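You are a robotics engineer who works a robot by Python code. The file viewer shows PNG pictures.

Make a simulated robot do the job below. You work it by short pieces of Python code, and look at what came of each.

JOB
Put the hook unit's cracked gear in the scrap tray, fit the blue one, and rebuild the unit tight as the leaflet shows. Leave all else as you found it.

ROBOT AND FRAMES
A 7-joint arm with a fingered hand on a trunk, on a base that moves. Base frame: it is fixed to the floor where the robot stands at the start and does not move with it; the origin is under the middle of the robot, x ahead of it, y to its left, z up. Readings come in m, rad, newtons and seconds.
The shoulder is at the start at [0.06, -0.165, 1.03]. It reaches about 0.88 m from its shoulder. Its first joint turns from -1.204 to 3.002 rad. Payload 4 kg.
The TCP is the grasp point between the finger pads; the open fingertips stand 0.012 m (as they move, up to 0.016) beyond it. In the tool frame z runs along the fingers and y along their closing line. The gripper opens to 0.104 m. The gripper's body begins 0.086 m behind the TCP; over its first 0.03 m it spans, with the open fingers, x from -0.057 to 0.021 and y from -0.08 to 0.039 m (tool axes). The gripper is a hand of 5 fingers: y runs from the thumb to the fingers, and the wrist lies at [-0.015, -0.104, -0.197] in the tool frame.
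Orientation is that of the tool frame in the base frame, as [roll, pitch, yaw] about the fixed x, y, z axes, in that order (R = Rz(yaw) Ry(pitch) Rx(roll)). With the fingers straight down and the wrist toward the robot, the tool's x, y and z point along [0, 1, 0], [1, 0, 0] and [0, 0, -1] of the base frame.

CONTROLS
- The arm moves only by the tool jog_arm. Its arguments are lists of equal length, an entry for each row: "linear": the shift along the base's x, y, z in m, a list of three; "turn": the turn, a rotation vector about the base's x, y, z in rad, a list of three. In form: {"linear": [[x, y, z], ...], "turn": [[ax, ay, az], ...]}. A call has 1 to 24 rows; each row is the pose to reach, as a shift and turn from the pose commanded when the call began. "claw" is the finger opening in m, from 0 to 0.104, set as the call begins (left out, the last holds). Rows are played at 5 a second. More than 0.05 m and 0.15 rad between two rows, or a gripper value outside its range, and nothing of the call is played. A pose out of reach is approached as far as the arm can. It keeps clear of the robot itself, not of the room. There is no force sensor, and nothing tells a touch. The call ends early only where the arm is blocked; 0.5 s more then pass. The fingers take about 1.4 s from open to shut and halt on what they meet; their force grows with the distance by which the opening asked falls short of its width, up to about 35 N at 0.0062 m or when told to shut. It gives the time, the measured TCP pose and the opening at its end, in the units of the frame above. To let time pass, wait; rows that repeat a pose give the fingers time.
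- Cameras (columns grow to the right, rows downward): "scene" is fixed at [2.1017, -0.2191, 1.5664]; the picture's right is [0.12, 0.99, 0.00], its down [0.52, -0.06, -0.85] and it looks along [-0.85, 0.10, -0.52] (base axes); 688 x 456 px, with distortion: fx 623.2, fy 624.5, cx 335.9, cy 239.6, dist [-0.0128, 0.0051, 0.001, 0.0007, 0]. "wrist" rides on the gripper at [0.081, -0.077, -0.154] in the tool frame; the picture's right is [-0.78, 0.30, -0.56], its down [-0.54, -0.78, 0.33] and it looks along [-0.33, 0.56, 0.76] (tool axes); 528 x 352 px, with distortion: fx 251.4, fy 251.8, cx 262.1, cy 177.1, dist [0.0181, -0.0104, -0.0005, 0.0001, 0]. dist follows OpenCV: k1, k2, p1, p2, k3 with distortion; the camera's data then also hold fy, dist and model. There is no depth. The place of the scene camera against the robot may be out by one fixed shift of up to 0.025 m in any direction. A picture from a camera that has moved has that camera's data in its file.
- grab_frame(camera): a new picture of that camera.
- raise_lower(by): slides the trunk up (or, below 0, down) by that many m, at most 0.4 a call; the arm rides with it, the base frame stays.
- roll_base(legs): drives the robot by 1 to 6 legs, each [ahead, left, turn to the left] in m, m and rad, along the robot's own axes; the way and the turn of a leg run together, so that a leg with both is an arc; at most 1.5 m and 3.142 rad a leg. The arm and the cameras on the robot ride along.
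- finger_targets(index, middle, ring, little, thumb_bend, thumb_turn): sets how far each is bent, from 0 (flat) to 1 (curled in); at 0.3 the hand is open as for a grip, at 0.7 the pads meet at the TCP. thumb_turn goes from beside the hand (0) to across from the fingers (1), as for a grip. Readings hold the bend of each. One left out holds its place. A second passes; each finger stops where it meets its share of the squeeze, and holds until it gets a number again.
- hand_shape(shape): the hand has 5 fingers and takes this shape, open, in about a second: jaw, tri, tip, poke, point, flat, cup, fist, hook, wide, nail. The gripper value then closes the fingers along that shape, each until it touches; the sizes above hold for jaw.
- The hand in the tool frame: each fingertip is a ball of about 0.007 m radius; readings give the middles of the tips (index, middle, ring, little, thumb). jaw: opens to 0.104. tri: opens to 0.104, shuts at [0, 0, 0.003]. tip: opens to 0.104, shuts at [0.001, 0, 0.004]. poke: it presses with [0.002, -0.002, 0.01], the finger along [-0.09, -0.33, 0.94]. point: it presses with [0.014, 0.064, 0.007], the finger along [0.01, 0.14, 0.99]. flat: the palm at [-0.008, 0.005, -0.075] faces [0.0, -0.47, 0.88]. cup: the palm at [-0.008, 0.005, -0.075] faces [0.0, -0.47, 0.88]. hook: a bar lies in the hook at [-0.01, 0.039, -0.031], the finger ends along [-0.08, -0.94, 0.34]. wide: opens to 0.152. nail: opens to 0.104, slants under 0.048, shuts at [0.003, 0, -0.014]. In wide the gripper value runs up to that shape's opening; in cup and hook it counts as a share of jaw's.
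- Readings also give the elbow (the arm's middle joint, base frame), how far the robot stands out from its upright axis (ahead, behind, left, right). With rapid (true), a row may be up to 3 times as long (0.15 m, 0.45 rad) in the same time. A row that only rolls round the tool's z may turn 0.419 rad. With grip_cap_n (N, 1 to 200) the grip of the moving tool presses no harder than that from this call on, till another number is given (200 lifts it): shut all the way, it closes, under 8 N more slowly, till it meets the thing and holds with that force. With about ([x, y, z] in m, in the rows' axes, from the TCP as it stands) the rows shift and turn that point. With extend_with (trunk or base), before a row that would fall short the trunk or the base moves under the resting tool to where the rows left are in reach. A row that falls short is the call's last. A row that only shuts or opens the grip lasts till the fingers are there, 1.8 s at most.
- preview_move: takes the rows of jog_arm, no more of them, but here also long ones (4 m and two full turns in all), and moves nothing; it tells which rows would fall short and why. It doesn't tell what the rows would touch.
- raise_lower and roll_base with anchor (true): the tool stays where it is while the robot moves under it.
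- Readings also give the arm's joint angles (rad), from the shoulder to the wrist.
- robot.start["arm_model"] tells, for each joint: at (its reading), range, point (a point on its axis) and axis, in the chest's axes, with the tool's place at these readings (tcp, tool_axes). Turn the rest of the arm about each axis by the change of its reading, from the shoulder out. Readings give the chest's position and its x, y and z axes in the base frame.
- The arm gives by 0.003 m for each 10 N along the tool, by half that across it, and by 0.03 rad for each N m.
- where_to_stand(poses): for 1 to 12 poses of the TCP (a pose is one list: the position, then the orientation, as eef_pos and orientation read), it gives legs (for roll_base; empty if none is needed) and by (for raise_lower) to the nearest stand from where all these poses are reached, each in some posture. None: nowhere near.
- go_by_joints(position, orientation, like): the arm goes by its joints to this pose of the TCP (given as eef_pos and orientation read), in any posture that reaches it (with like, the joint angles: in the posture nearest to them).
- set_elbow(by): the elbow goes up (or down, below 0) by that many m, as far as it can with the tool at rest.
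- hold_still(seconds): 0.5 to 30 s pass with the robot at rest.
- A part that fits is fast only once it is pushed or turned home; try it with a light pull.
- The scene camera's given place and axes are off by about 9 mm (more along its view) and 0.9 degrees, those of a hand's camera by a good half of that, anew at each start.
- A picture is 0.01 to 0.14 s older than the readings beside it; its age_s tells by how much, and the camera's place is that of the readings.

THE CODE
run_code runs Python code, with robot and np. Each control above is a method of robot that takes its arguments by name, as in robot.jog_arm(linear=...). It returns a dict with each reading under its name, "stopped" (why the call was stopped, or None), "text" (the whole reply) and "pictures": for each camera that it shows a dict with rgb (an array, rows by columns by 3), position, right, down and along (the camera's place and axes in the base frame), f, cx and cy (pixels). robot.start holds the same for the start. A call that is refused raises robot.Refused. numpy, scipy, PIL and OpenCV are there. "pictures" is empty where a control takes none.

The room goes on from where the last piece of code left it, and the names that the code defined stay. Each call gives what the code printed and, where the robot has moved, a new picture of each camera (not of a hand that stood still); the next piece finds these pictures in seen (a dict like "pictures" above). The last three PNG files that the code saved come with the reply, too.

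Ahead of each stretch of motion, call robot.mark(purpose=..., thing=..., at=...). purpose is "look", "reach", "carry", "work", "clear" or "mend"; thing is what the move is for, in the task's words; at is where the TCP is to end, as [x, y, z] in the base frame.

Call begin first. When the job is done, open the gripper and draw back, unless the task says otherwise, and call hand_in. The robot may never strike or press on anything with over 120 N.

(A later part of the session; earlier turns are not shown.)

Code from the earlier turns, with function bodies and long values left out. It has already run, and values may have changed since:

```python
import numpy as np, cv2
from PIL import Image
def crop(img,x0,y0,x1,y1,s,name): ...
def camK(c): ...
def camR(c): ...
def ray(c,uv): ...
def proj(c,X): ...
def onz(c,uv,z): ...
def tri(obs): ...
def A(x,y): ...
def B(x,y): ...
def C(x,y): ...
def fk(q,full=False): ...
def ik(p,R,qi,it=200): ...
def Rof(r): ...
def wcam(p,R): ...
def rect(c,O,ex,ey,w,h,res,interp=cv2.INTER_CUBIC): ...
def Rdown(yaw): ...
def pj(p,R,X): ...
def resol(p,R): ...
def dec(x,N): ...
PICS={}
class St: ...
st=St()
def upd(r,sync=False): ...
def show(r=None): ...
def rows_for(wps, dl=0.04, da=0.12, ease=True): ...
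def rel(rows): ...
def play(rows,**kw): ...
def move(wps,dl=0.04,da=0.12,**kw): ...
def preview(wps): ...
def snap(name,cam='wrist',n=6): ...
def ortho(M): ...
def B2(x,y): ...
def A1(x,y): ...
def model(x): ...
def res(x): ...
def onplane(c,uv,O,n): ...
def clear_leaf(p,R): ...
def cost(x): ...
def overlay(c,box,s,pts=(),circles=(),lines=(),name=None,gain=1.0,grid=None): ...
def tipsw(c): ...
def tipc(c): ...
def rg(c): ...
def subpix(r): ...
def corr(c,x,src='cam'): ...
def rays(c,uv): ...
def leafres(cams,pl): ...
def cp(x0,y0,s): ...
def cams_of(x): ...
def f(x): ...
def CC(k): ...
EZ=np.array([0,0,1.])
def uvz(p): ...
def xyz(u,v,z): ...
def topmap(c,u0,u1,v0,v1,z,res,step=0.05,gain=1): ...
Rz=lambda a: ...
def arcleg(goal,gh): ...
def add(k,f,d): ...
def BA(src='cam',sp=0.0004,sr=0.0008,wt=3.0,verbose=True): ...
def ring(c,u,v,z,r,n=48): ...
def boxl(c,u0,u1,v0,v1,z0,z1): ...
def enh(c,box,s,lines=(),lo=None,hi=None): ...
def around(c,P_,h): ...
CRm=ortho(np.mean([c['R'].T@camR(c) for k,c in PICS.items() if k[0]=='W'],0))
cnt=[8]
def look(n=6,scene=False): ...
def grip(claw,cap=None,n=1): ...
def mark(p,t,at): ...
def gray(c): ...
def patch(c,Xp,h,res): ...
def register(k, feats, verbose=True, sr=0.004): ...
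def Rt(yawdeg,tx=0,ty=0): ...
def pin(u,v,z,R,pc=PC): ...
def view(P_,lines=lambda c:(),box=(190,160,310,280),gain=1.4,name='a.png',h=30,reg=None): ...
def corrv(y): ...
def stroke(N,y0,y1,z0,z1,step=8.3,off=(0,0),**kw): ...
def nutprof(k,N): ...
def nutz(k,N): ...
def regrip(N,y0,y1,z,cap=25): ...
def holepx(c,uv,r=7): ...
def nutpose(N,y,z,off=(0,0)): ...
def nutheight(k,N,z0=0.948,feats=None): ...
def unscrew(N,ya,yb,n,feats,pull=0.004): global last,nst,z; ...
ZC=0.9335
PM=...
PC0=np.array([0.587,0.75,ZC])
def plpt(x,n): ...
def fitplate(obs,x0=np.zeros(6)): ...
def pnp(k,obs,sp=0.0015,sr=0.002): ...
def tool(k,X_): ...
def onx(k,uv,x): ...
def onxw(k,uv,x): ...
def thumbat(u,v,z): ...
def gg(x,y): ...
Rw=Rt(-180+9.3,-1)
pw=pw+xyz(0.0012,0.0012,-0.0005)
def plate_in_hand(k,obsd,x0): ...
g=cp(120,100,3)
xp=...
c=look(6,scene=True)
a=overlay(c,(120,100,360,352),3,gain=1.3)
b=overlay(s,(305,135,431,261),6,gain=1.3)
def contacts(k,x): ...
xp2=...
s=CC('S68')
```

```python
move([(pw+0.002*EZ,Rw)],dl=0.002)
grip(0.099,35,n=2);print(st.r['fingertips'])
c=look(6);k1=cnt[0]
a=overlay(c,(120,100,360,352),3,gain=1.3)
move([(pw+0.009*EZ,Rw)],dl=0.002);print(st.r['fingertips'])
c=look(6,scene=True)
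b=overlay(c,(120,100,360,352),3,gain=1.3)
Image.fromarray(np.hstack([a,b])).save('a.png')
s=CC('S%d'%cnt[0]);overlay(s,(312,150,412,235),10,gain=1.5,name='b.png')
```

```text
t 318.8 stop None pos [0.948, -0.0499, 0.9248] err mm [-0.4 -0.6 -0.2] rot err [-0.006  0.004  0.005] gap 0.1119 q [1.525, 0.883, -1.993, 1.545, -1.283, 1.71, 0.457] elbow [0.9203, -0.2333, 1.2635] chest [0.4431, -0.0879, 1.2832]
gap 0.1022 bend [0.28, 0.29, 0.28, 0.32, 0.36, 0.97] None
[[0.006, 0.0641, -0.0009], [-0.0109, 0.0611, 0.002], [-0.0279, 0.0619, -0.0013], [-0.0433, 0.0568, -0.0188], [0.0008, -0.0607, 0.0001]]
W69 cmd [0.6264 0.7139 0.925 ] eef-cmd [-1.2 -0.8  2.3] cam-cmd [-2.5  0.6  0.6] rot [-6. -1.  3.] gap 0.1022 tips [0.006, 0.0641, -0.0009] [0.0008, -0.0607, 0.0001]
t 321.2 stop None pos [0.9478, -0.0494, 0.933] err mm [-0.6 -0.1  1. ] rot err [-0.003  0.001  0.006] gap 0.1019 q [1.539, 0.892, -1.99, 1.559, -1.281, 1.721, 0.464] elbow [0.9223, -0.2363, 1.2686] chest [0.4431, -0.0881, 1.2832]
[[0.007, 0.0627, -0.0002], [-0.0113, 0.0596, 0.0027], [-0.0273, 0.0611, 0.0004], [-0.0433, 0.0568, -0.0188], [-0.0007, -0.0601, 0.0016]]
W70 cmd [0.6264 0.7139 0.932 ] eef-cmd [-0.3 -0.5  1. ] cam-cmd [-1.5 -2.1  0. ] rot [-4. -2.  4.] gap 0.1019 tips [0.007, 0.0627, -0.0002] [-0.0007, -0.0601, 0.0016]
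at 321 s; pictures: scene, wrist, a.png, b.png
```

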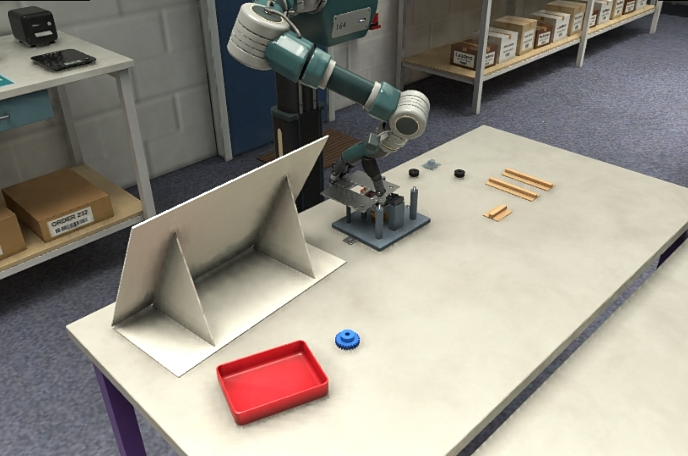

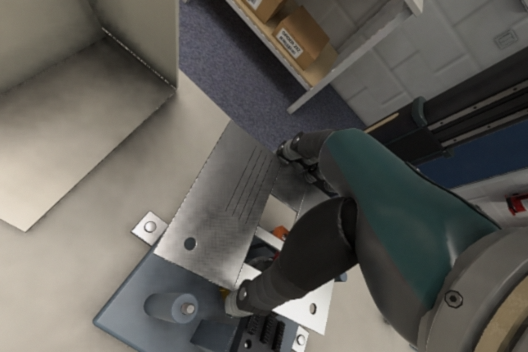

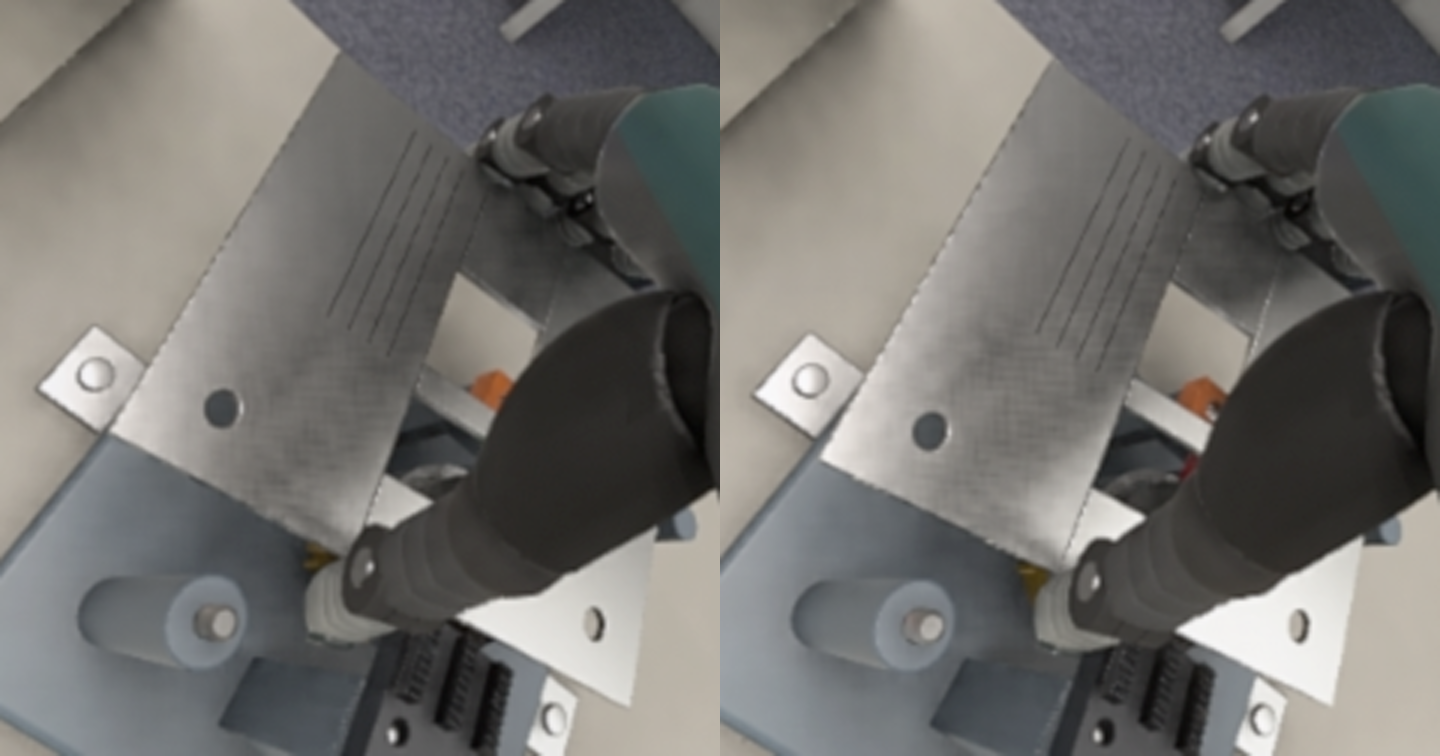

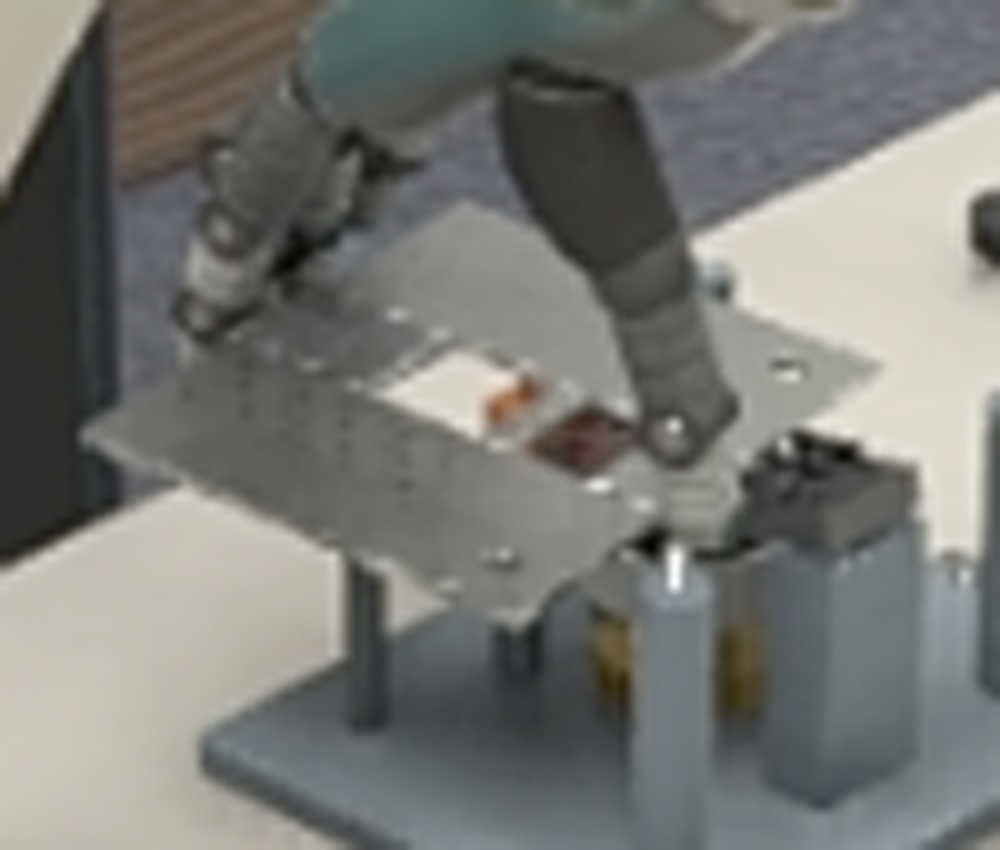

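```python
xp3=plate_in_hand('W69',{n:g(*uv) for n,uv in dict(cNR=(340,52),cFR=(109,429),hR=(223,408),hL=(594,624),cFL=(630,706),wNR=(458,272),sFR=(386,474)).items()},xp);contacts('W69',xp3)
xp4=plate_in_hand('W70',{n:g(uv[0]-720,uv[1]) for n,uv in dict(cNR=(1052,60),cFR=(820,457),hR=(931,431),hL=(1299,626),cFL=(1332,706),wNR=(1170,282),sFR=(1094,488)).items()},xp);contacts('W70',xp4)
h=cp(312,150,10);s=CC('S70')
xs=fitplate([(s,n,h(*uv),1) for n,uv in dict(cNR=(78,435),cNL=(468,198),cFL=(882,368),cFR=(517,632),hR=(500,557),hL=(790,368)).items()],xp4)
```

```text
plate d(mm) [ 26.5 -37.8  -1.9] rot deg [-0.48 -2.25  8.15] res [-0.2  0.2  0.6  0.6  0.  -0.1  0.  -0.2 -0.2  1.1  0.2 -1.3 -0.5 -0.5]
cFL [0.5334 0.7569 0.9281] [-0.0822 -0.0567 -0.0038]
cFR [0.6778 0.7777 0.9338] [ 0.0636 -0.0532 -0.0094]
cNL [0.5492 0.6464 0.9294] [-0.0849  0.055  -0.0025]
cNR [0.6936 0.6671 0.935 ] [ 0.061   0.0585 -0.0081]
slopes deg [-2.22  0.63] top z at index,middle,ring,thumb [-6.0, -5.3, -4.7, -7.0] centre [-0.0106  0.0009 -0.0059]
plate d(mm) [ 26.5 -38.9   0.4] rot deg [-3.69 -2.95  9.55] res [-0.1  0.3  0.2  0.5  0.3 -0.2 -0.  -0.  -0.1  0.5  0.2 -1.3 -0.5 -0.3]
cFL [0.5325 0.7537 0.9267] [-0.0841 -0.0567  0.004 ]
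cFR [0.6763 0.7782 0.9334] [ 0.0617 -0.0569 -0.0025]
cNL [0.5508 0.6438 0.9344] [-0.0842  0.0548 -0.0013]
cNR [0.6946 0.6682 0.9411] [ 0.0616  0.0547 -0.0078]
slopes deg [-2.55 -2.7 ] top z at index,middle,ring,thumb [-5.3, -4.6, -3.9, 0.2] centre [-0.0112 -0.001  -0.0019]
plate d(mm) [ 29.5 -36.7   1.8] rot deg [-4.87 -1.82  9.57] res [ 0.1 -0.1 -0.1 -0.1  0.2 -0.3 -0.4 -0.8  0.3  1.1 -0.1  0.3]
at 321 s; pictures: none, as the robot has not moved
```

```python
move([(pw+0.003*EZ,Rw)],dl=0.002,claw=0.109,grip_cap_n=10)
grip(0.122)
move([(pw+0.012*EZ,Rw),(pw+xyz(-0.002,-0.01,0.05),Rw)],dl=0.012)
r=upd(robot.hand_shape(shape='nail'));print(r['finger_gap'],r['fingertips'])
Rn=Rt(-180+9.3)
move([(xyz(0.620,0.674,0.955),Rn)],claw=0.044,dl=0.015);print(st.r['fingertips'],st.r['bend'])
c=look(8,scene=True)
overlay(c,(100,90,370,352),5,gain=1.5,name='a.png',circles=tipc(c),grid=20)
s=CC('S%d'%cnt[0]);overlay(s,(312,135,412,235),12,gain=1.5,name='b.png',circles=tipc(s),grid=10)
```

```text
t 323.3 stop None pos [0.9482, -0.0489, 0.9292] err mm [-0.2  0.4  3.2] rot err [-0.     0.002 -0.001] gap 0.1117 q [1.531, 0.89, -1.986, 1.55, -1.281, 1.714, 0.463] elbow [0.9222, -0.2333, 1.264] chest [0.441, -0.0863, 1.2833]
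gap 0.1216 bend [0.26, 0.26, 0.24, 0.19, 0.0, 0.98] None
t 326.5 stop None pos [0.9374, -0.0547, 0.9733] err mm [-1.9 -0.7  0.3] rot err [ 0.002  0.005 -0.002] gap 0.1209 q [1.607, 0.949, -1.957, 1.656, -1.246, 1.791, 0.522] elbow [0.9173, -0.2537, 1.2845] chest [0.4409, -0.0882, 1.2836]
0.0967 [[-0.0004, 0.0577, 0.0022], [-0.0094, -0.0022, -0.0455], [-0.0261, -0.0069, -0.0518], [-0.0364, -0.0092, -0.0545], [0.0002, -0.0601, 0.0021]]
t 329.0 stop None pos [0.9123, -0.0708, 0.9554] err mm [-0.9 -1.7  0.4] rot err [-0.004  0.005 -0.001] gap 0.0458 q [1.611, 0.998, -2.009, 1.772, -1.269, 1.716, 0.576] elbow [0.9102, -0.2705, 1.2827] chest [0.4416, -0.0875, 1.2803]
[[0.0002, 0.0273, -0.0138], [-0.0093, -0.0037, -0.0481], [-0.0252, -0.0068, -0.0559], [-0.0366, -0.0071, -0.0619], [0.0007, -0.0311, -0.0123]] [0.64, 0.93, 0.95, 0.96, 0.38, 1.0]
W71 cmd [0.62  0.674 0.955] eef-cmd [ 0.8 -1.8  0.4] cam-cmd [-2.1 -1.9 -0.6] rot [-7. -1. -4.] gap 0.0458 tips [0.0002, 0.0273, -0.0138] [0.0007, -0.0311, -0.0123]
at 329 s; pictures: scene, wrist, a.png, b.png
```

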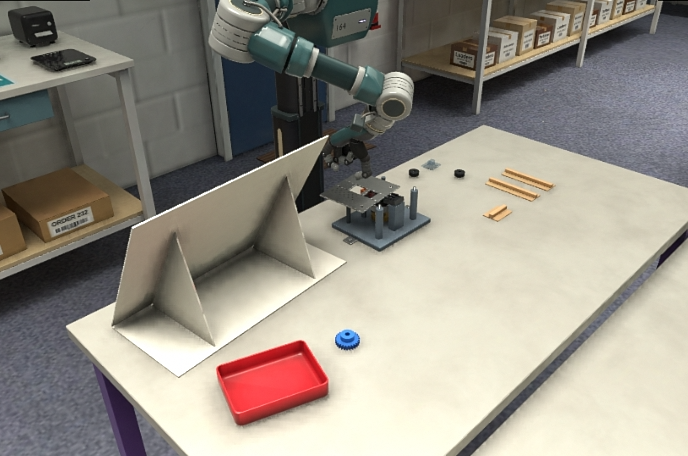

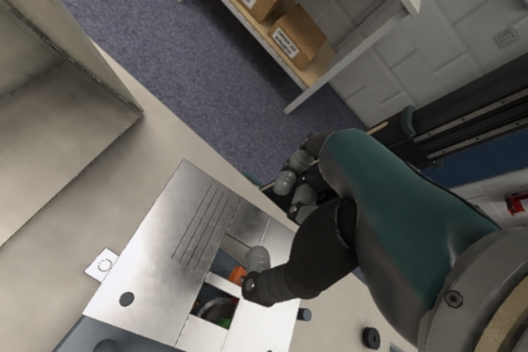

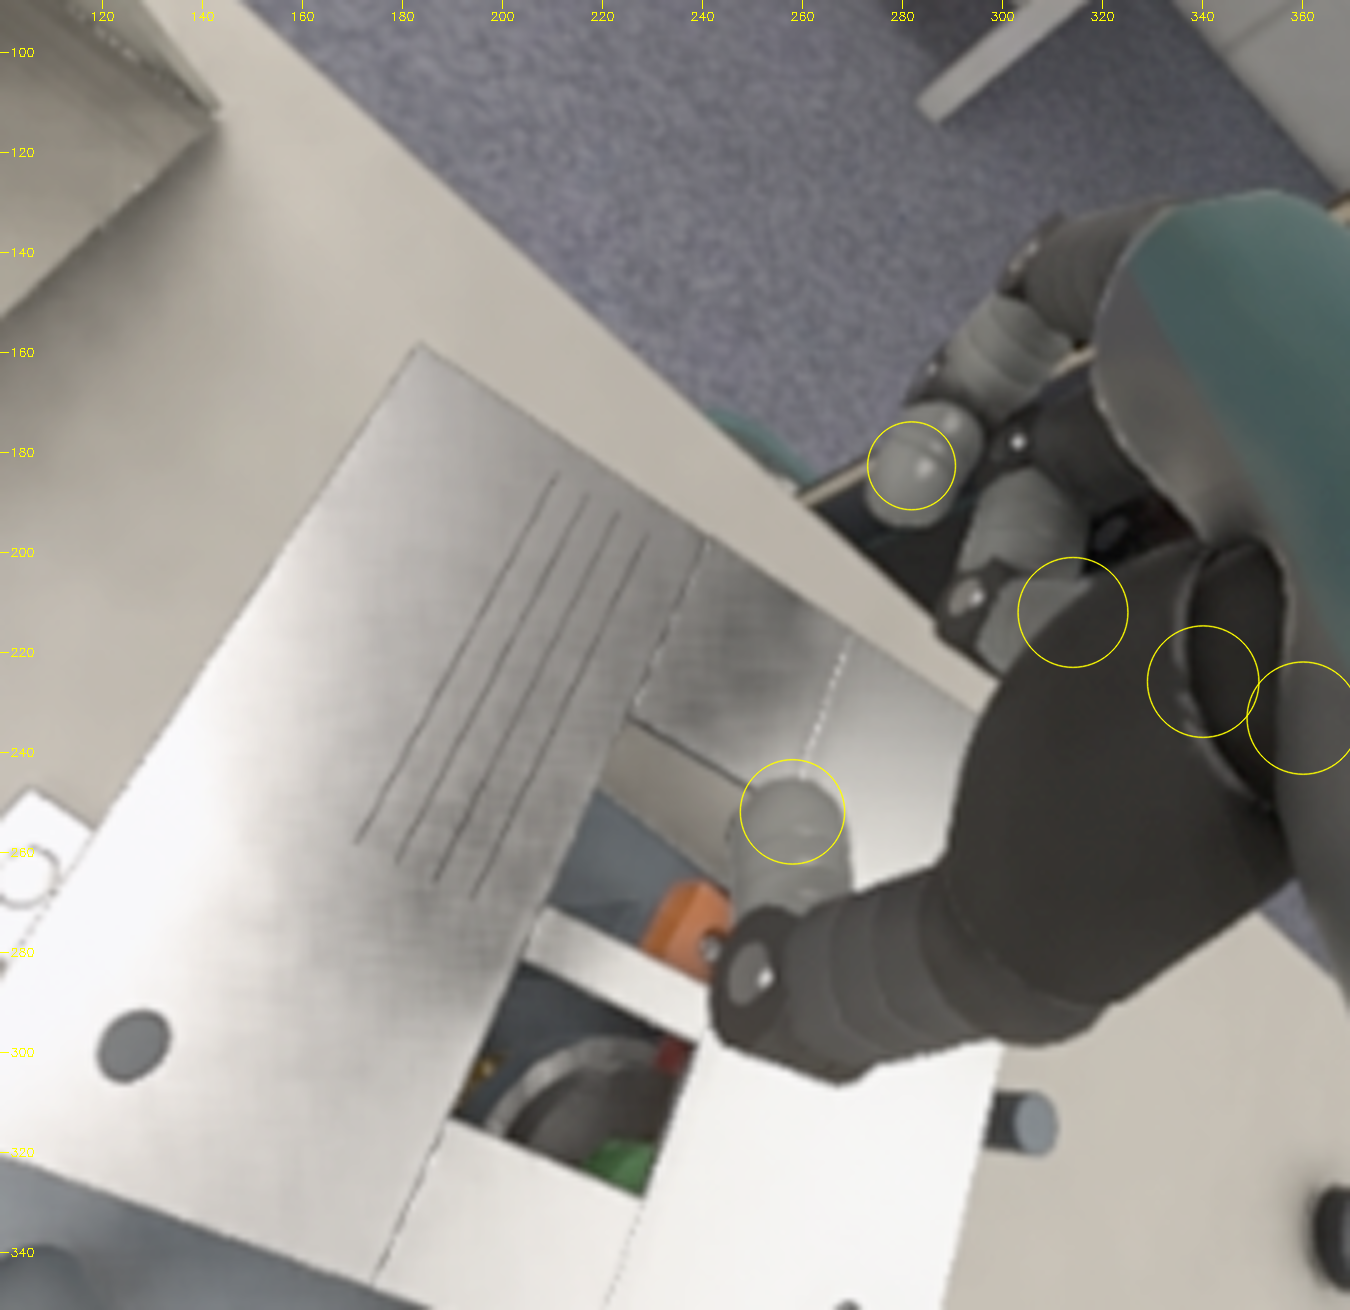

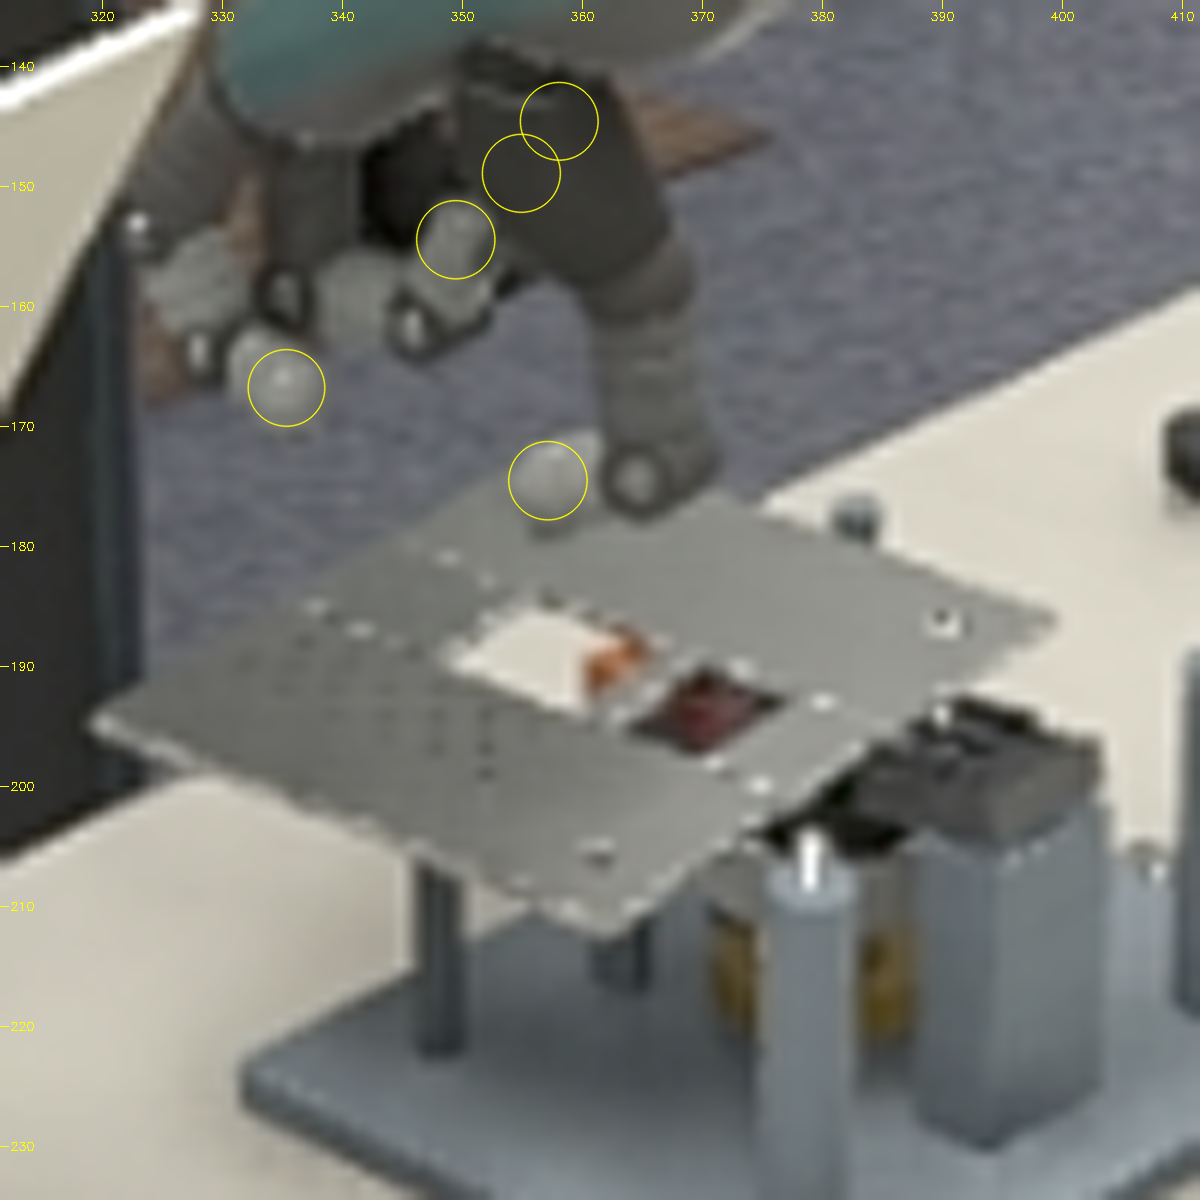

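```python
print(st.p, uvz(st.p))
print({k:v for k,v in st.r.items() if k not in ('pictures','text')})
print(PM)
```

```text
[ 0.9132 -0.0691  0.955 ] [0.62  0.674 0.955]
{'stopped': None, 'time': 329.0, 'eef_pos': [0.9123, -0.0708, 0.9554], 'orientation': [3.135, 0.001, -0.741], 'finger_gap': 0.0458, 'shape': 'nail', 'bend': [0.64, 0.93, 0.95, 0.96, 0.38, 1.0], 'fingertips': [[0.0002, 0.0273, -0.0138], [-0.0093, -0.0037, -0.0481], [-0.0252, -0.0068, -0.0559], [-0.0366, -0.0071, -0.0619], [0.0007, -0.0311, -0.0123]], 'joint angles': [1.611, 0.998, -2.009, 1.772, -1.269, 1.716, 0.576], 'elbow': [0.9102, -0.2705, 1.2827], "joints allow a turn about the tool's z of": [2.618, -3.491], 'trunk travel left (down, up)': [-0.779, 0.131], 'robot x, y, heading': [0.4365, -0.0866, 0.67], 'stands out': [0.549, 0.24, 0.24, 0.521], 'chest position': [0.4416, -0.0875, 1.2803], 'chest axes': [[0.7833, 0.6216, -0.0023], [-0.6216, 0.7833, 0.0032], [0.0038, -0.001, 1.0]]}
{'cFL': (0.514, 0.8057), 'cFR': (0.66, 0.8057), 'cNL': (0.514, 0.694), 'cNR': (0.66, 0.694), 'hL': (0.531, 0.7917), 'hR': (0.6432, 0.7918), 'sFL': (0.571, 0.7862), 'sFR': (0.603, 0.7862), 'sNL': (0.571, 0.7655), 'sNR': (0.603, 0.7655), 'wFL': (0.571, 0.7577), 'wFR': (0.603, 0.7577), 'wNL': (0.571, 0.7277), 'wNR': (0.603, 0.7277)}
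at 329 s; pictures: none, as the robot has not moved
```

```python
c=CC('W71');s=CC('S71')
overlay(c,(0,0,528,352),2,name='a.png',gain=1.3)
overlay(s,(280,110,440,250),7,name='b.png',gain=1.3)
overlay(s,(0,0,688,456),2,name='c.png',gain=1.1)
```

```text
at 329 s; pictures: a.png, b.png, c.png
```

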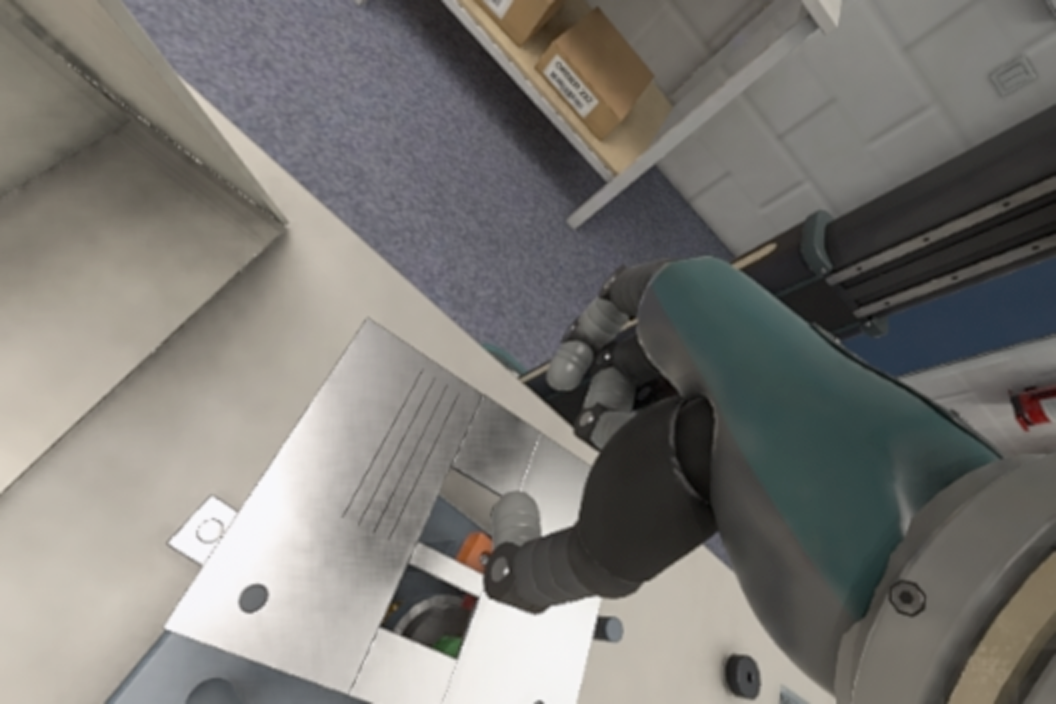

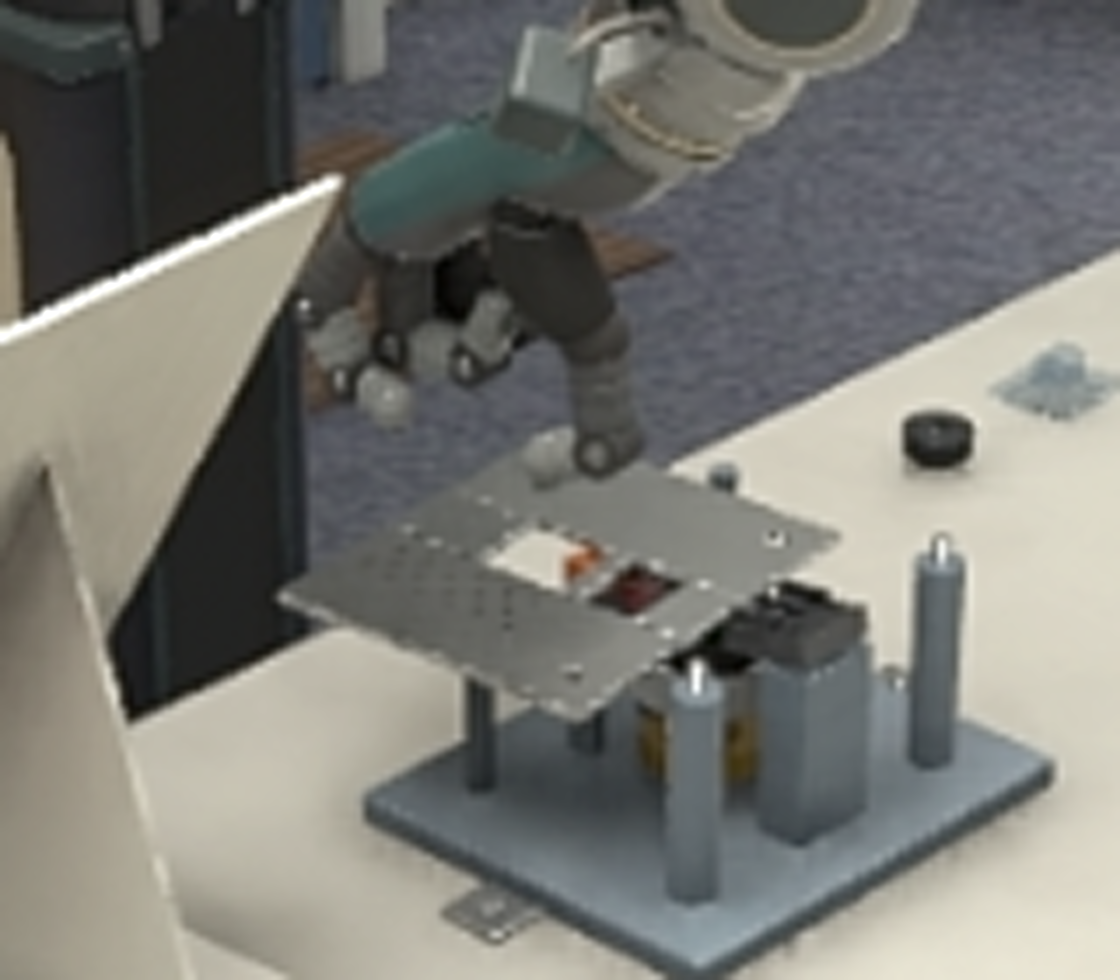

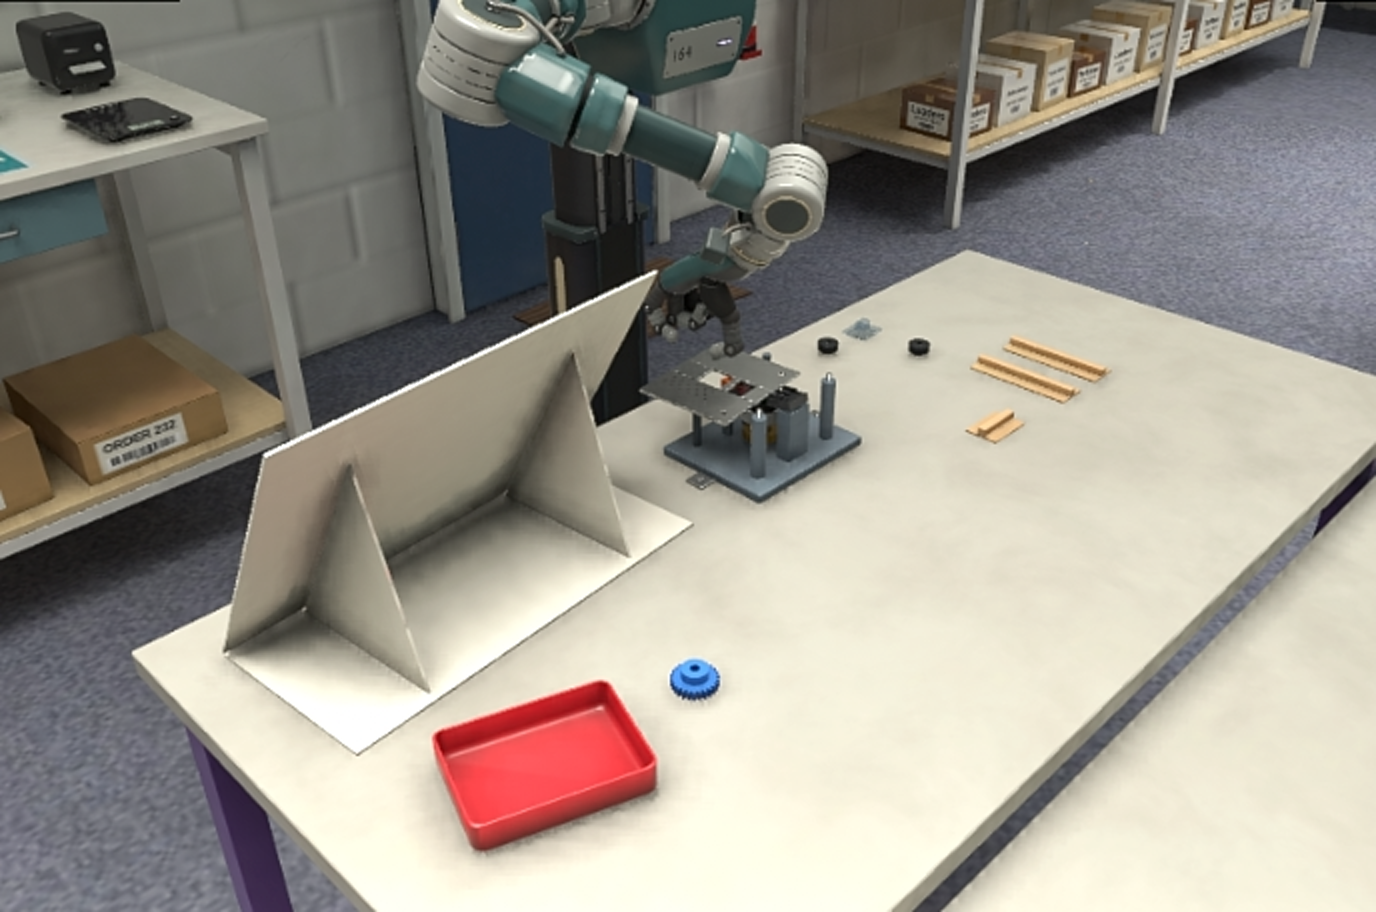

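```python
c=CC('W71');s=CC('S71')
a=overlay(c,(230,140,330,320),6,name='a.png',gain=1.5,grid=10)
b=overlay(s,(315,145,380,190),18,name='b.png',gain=1.5,grid=10)
```

```text
at 329 s; pictures: a.png, b.png
```

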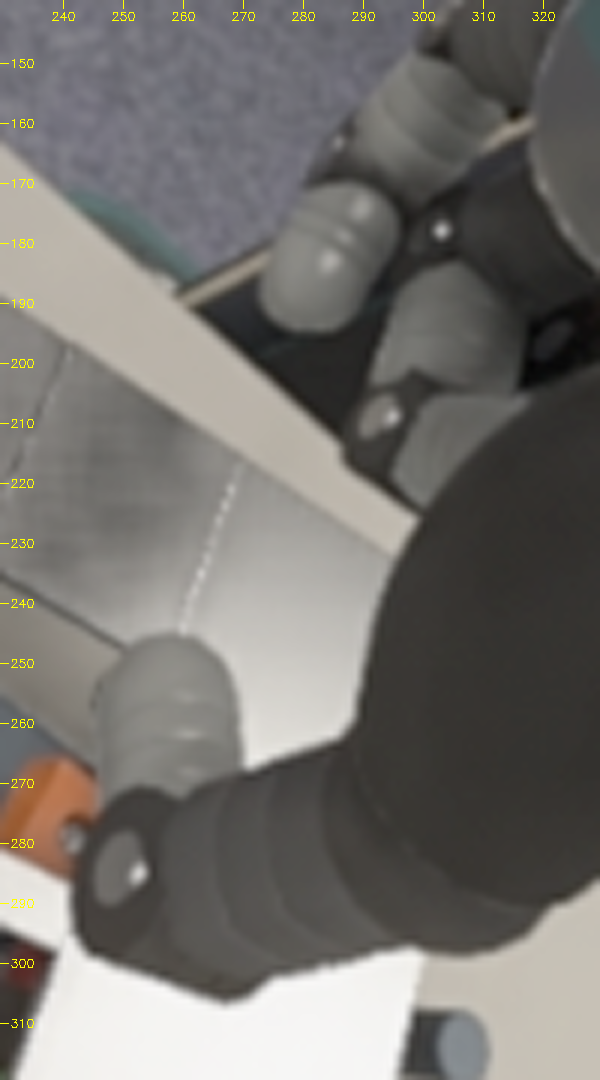

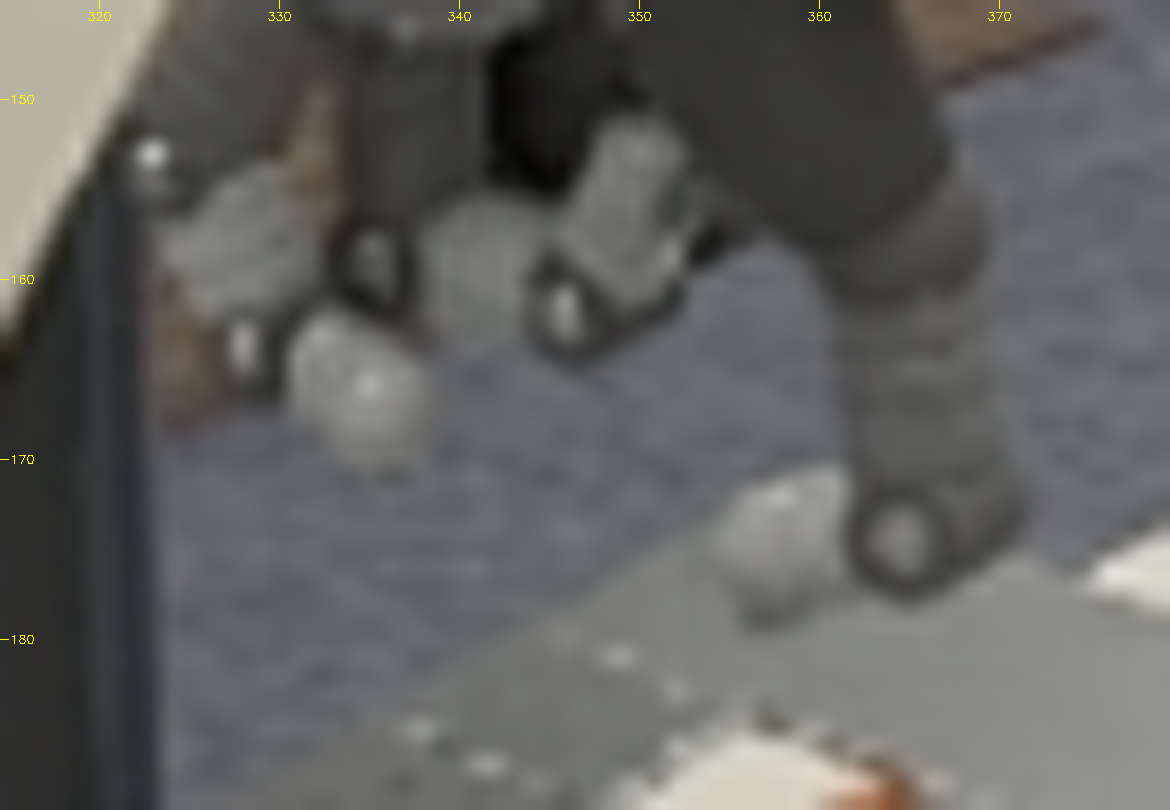

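```python
for n,a,b in [('thumbIP',(249.5,284),(364.5,174.5)),('idxDIP',(286,163),(328.5,164)),('midDIP',(292.5,208.5),(346.3,162)),('midPIP',(302.5,178),(335.3,159)),('idxtip',(281.5,186.5),(335.2,166.2)),('thtip',(257,256),(357.7,174.8))]:
    X,res=tri([(c,a),(s,b)]);print(n,np.round(tool('W71',X)*1e3,1),res)
print(proj(c,tipsw(c)[[0,4]]),proj(s,tipsw(c)[[0,4]]))
f=cp(100,90,5);g=cp(312,135,12)
obs=[(c,'cNR',f(418,343),1),(c,'hR',f(134,1046),1),(c,'wNR',f(630,714),1),(c,'wFR',f(546,906),1),(c,'sNR',f(520,961),1),(c,'sFR',f(449,1114),1),(c,'sFL',f(643,1197),1),(c,'sNL',f(696,1043),1),
(s,'cNR',g(88,722),1),(s,'cFR',g(610,930),1),(s,'cFL',g(1057,618),1),(s,'hL',g(943,618),1),(s,'hR',g(598,853),1)]
xp=fitplate([(a,b,np.array(d),w) for a,b,d,w in obs],np.array([0.027,-0.039,-0.002,0,-0.03,0.163]))
for n in PM: print(n,uvz(plpt(xp,n)))
print(PC0,ZC)
```

```text
thumbIP [  4.6 -53.3 -20.7] [array([-0.3, -1. ]), array([ 0.3, -0. ])]
idxDIP [  4.3  43.  -17.9] [array([-0. ,  0.1]), array([-0., -0.])]
midDIP [ -4.4   1.  -30.9] [array([ 0. , -0.2]), array([0.1, 0. ])]
midPIP [ -8.6  33.2 -27.2] [array([ 0.3, -0.8]), array([0.2, 0.2])]
idxtip [  0.2  25.5 -14.8] [array([ 0.5, -2.5]), array([0.8, 0.4])]
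thtip [  1.  -33.5 -12.6] [array([-0.2, -1. ]), array([ 0.3, -0. ])]
[[281.8155 182.6617]
 [258.0032 251.8698]] [[335.3774 166.826 ]
 [357.1626 174.5597]]
plate d(mm) [ 26.6 -38.6  -1.5] rot deg [-2.8  -1.7   8.86] res [-0.2  0.1 -0.1 -0.3 -0.4 -0.  -0.4 -0.7 -0.  -0.8  0.   0.3  0.3  0.1  0.7  0.1  0.8 -0.6  0.3 -0.4  0.8  0.1  0.8  0.9  0.4  0.7]
cFL [0.5329 0.7551 0.9272]
cFR [0.6771 0.7777 0.931 ]
cNL [0.5501 0.6449 0.9329]
cNR [0.6942 0.6675 0.9367]
hL [0.5519 0.7439 0.9284]
hR [0.6627 0.7614 0.9313]
sFL [0.5922 0.7447 0.9297]
sFR [0.6238 0.7496 0.9305]
sNL [0.5954 0.7243 0.9308]
sNR [0.627  0.7292 0.9316]
wFL [0.5966 0.7166 0.9312]
wFR [0.6282 0.7215 0.932 ]
wNL [0.6012 0.687  0.9327]
wNR [0.6328 0.6919 0.9335]
[0.587  0.75   0.9335] 0.9335
at 329 s; pictures: none, as the robot has not moved
```

```python
PM['strip']=(0.587,0.71085);PM['wNM']=(0.587,0.7277);PM['cNM']=(0.587,0.694)
S_=plpt(xp,'strip');print(uvz(S_),uvz(plpt(xp,'wNM')),uvz(plpt(xp,'cNM')))
Rn=Rt(-171.1);PCn=np.array([0.001,-0.0012,-0.013])
pg=S_+EZ*0.004-Rn@PCn;print(uvz(pg))
mark('reach','cover plate',pg)
r=move([(pg+EZ*0.012,Rn),(pg,Rn)],dl=0.01)
c=look(scene=True);s=CC('S%d'%cnt[0])
def plines(c,x): return [proj(c,[plpt(x,n) for n in L]) for L in (['cNL','cNR','cFR','cFL','cNL'],['wNL','wNR','wFR','wFL','wNL'],['sNL','sNR','sFR','sFL','sNL'])]
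overlay(c,(150,120,350,330),5,lines=plines(c,xp),name='a.png',gain=1.3)
overlay(s,(312,150,408,220),12,name='b.png',gain=1.3)
```

```text
[0.6196 0.6728 0.934 ] [0.617  0.6894 0.9331] [0.6222 0.6562 0.9348]
[0.6188 0.6715 0.925 ]
t 330.5 stop None pos [0.9099, -0.0716, 0.9265] err mm [-0.5 -1.9  1.5] rot err [-0.001  0.002  0.   ] gap 0.0437 q [1.55, 0.981, -2.018, 1.745, -1.304, 1.656, 0.569] elbow [0.9181, -0.2651, 1.2679] chest [0.4417, -0.0876, 1.2803]
W72 cmd [0.6188 0.6715 0.925 ] eef-cmd [ 1.2 -1.6  1.5] cam-cmd [-0.9 -2.8  1.5] rot [-4.  1. -0.] gap 0.0437 tips [0.001, 0.0291, -0.0138] [0.001, -0.0296, -0.0152]
at 330 s; pictures: scene, wrist, a.png, b.png
```

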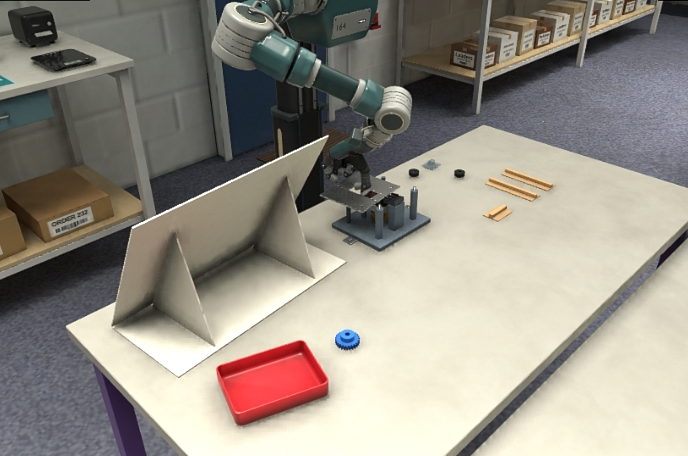

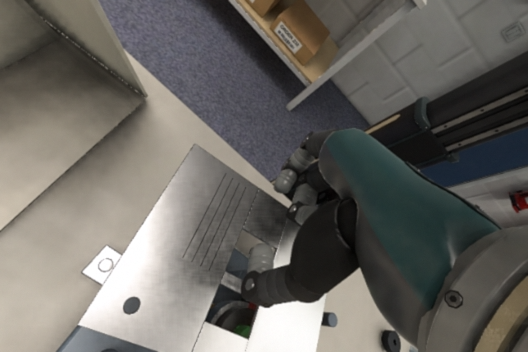

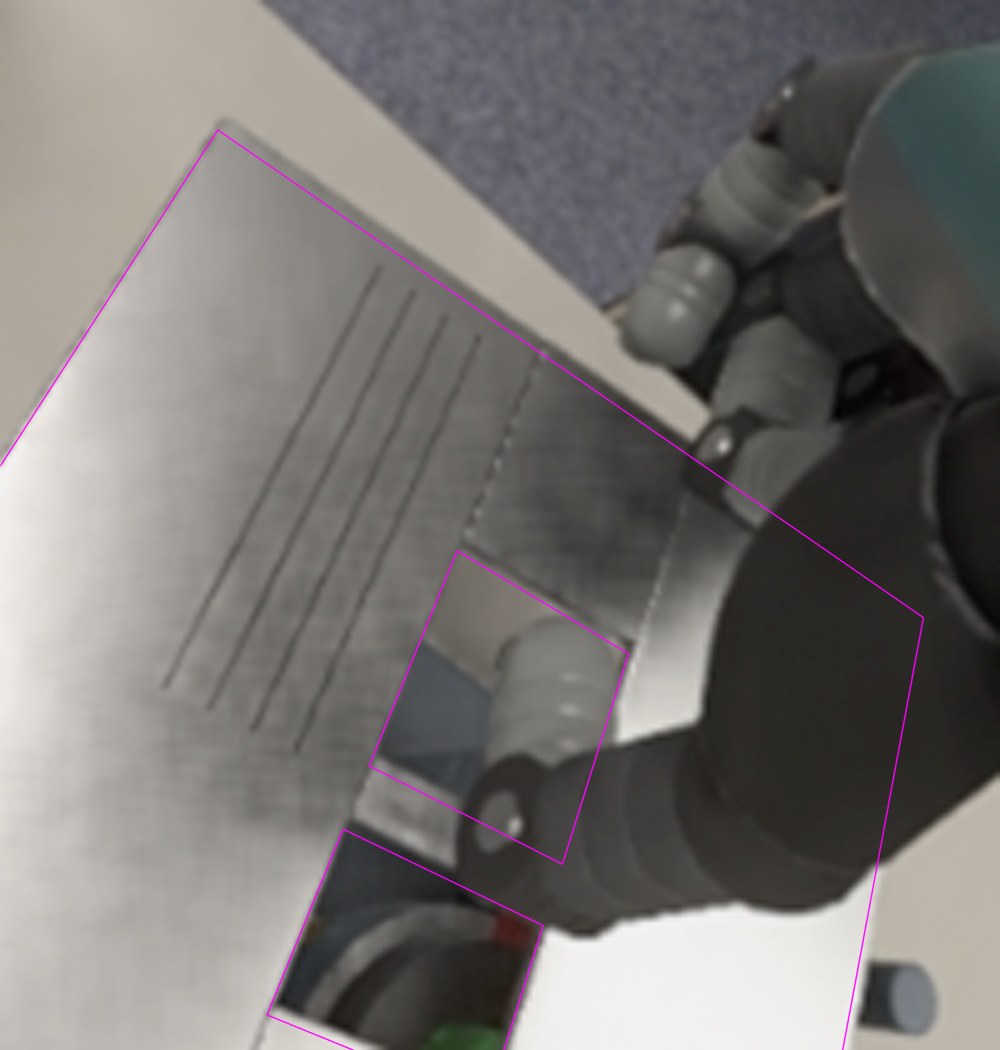

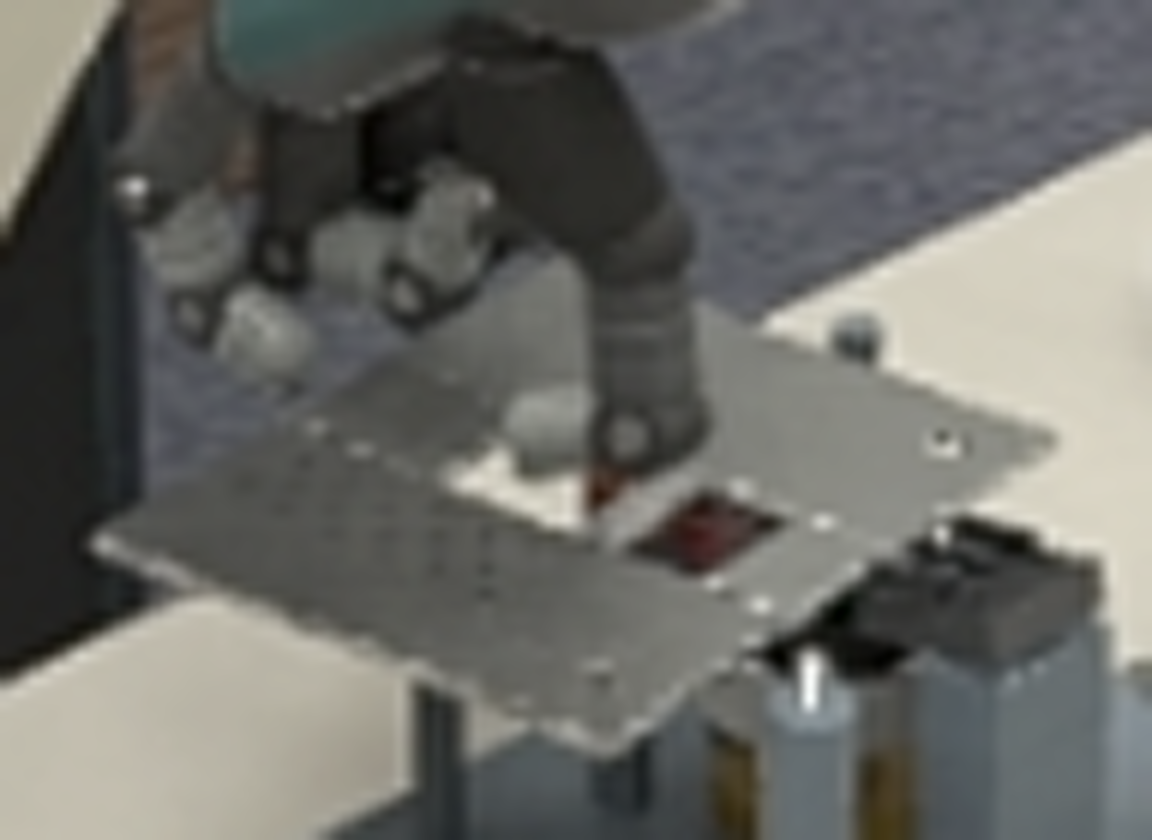

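```python
overlay(c,(90,130,290,340),5,name='a.png',gain=1.0)
overlay(c,(220,150,320,290),8,name='b.png',gain=1.5,grid=10)
overlay(s,(320,160,384,205),18,name='c.png',gain=1.3,grid=10)
```

```text
at 330 s; pictures: a.png, b.png, c.png
```

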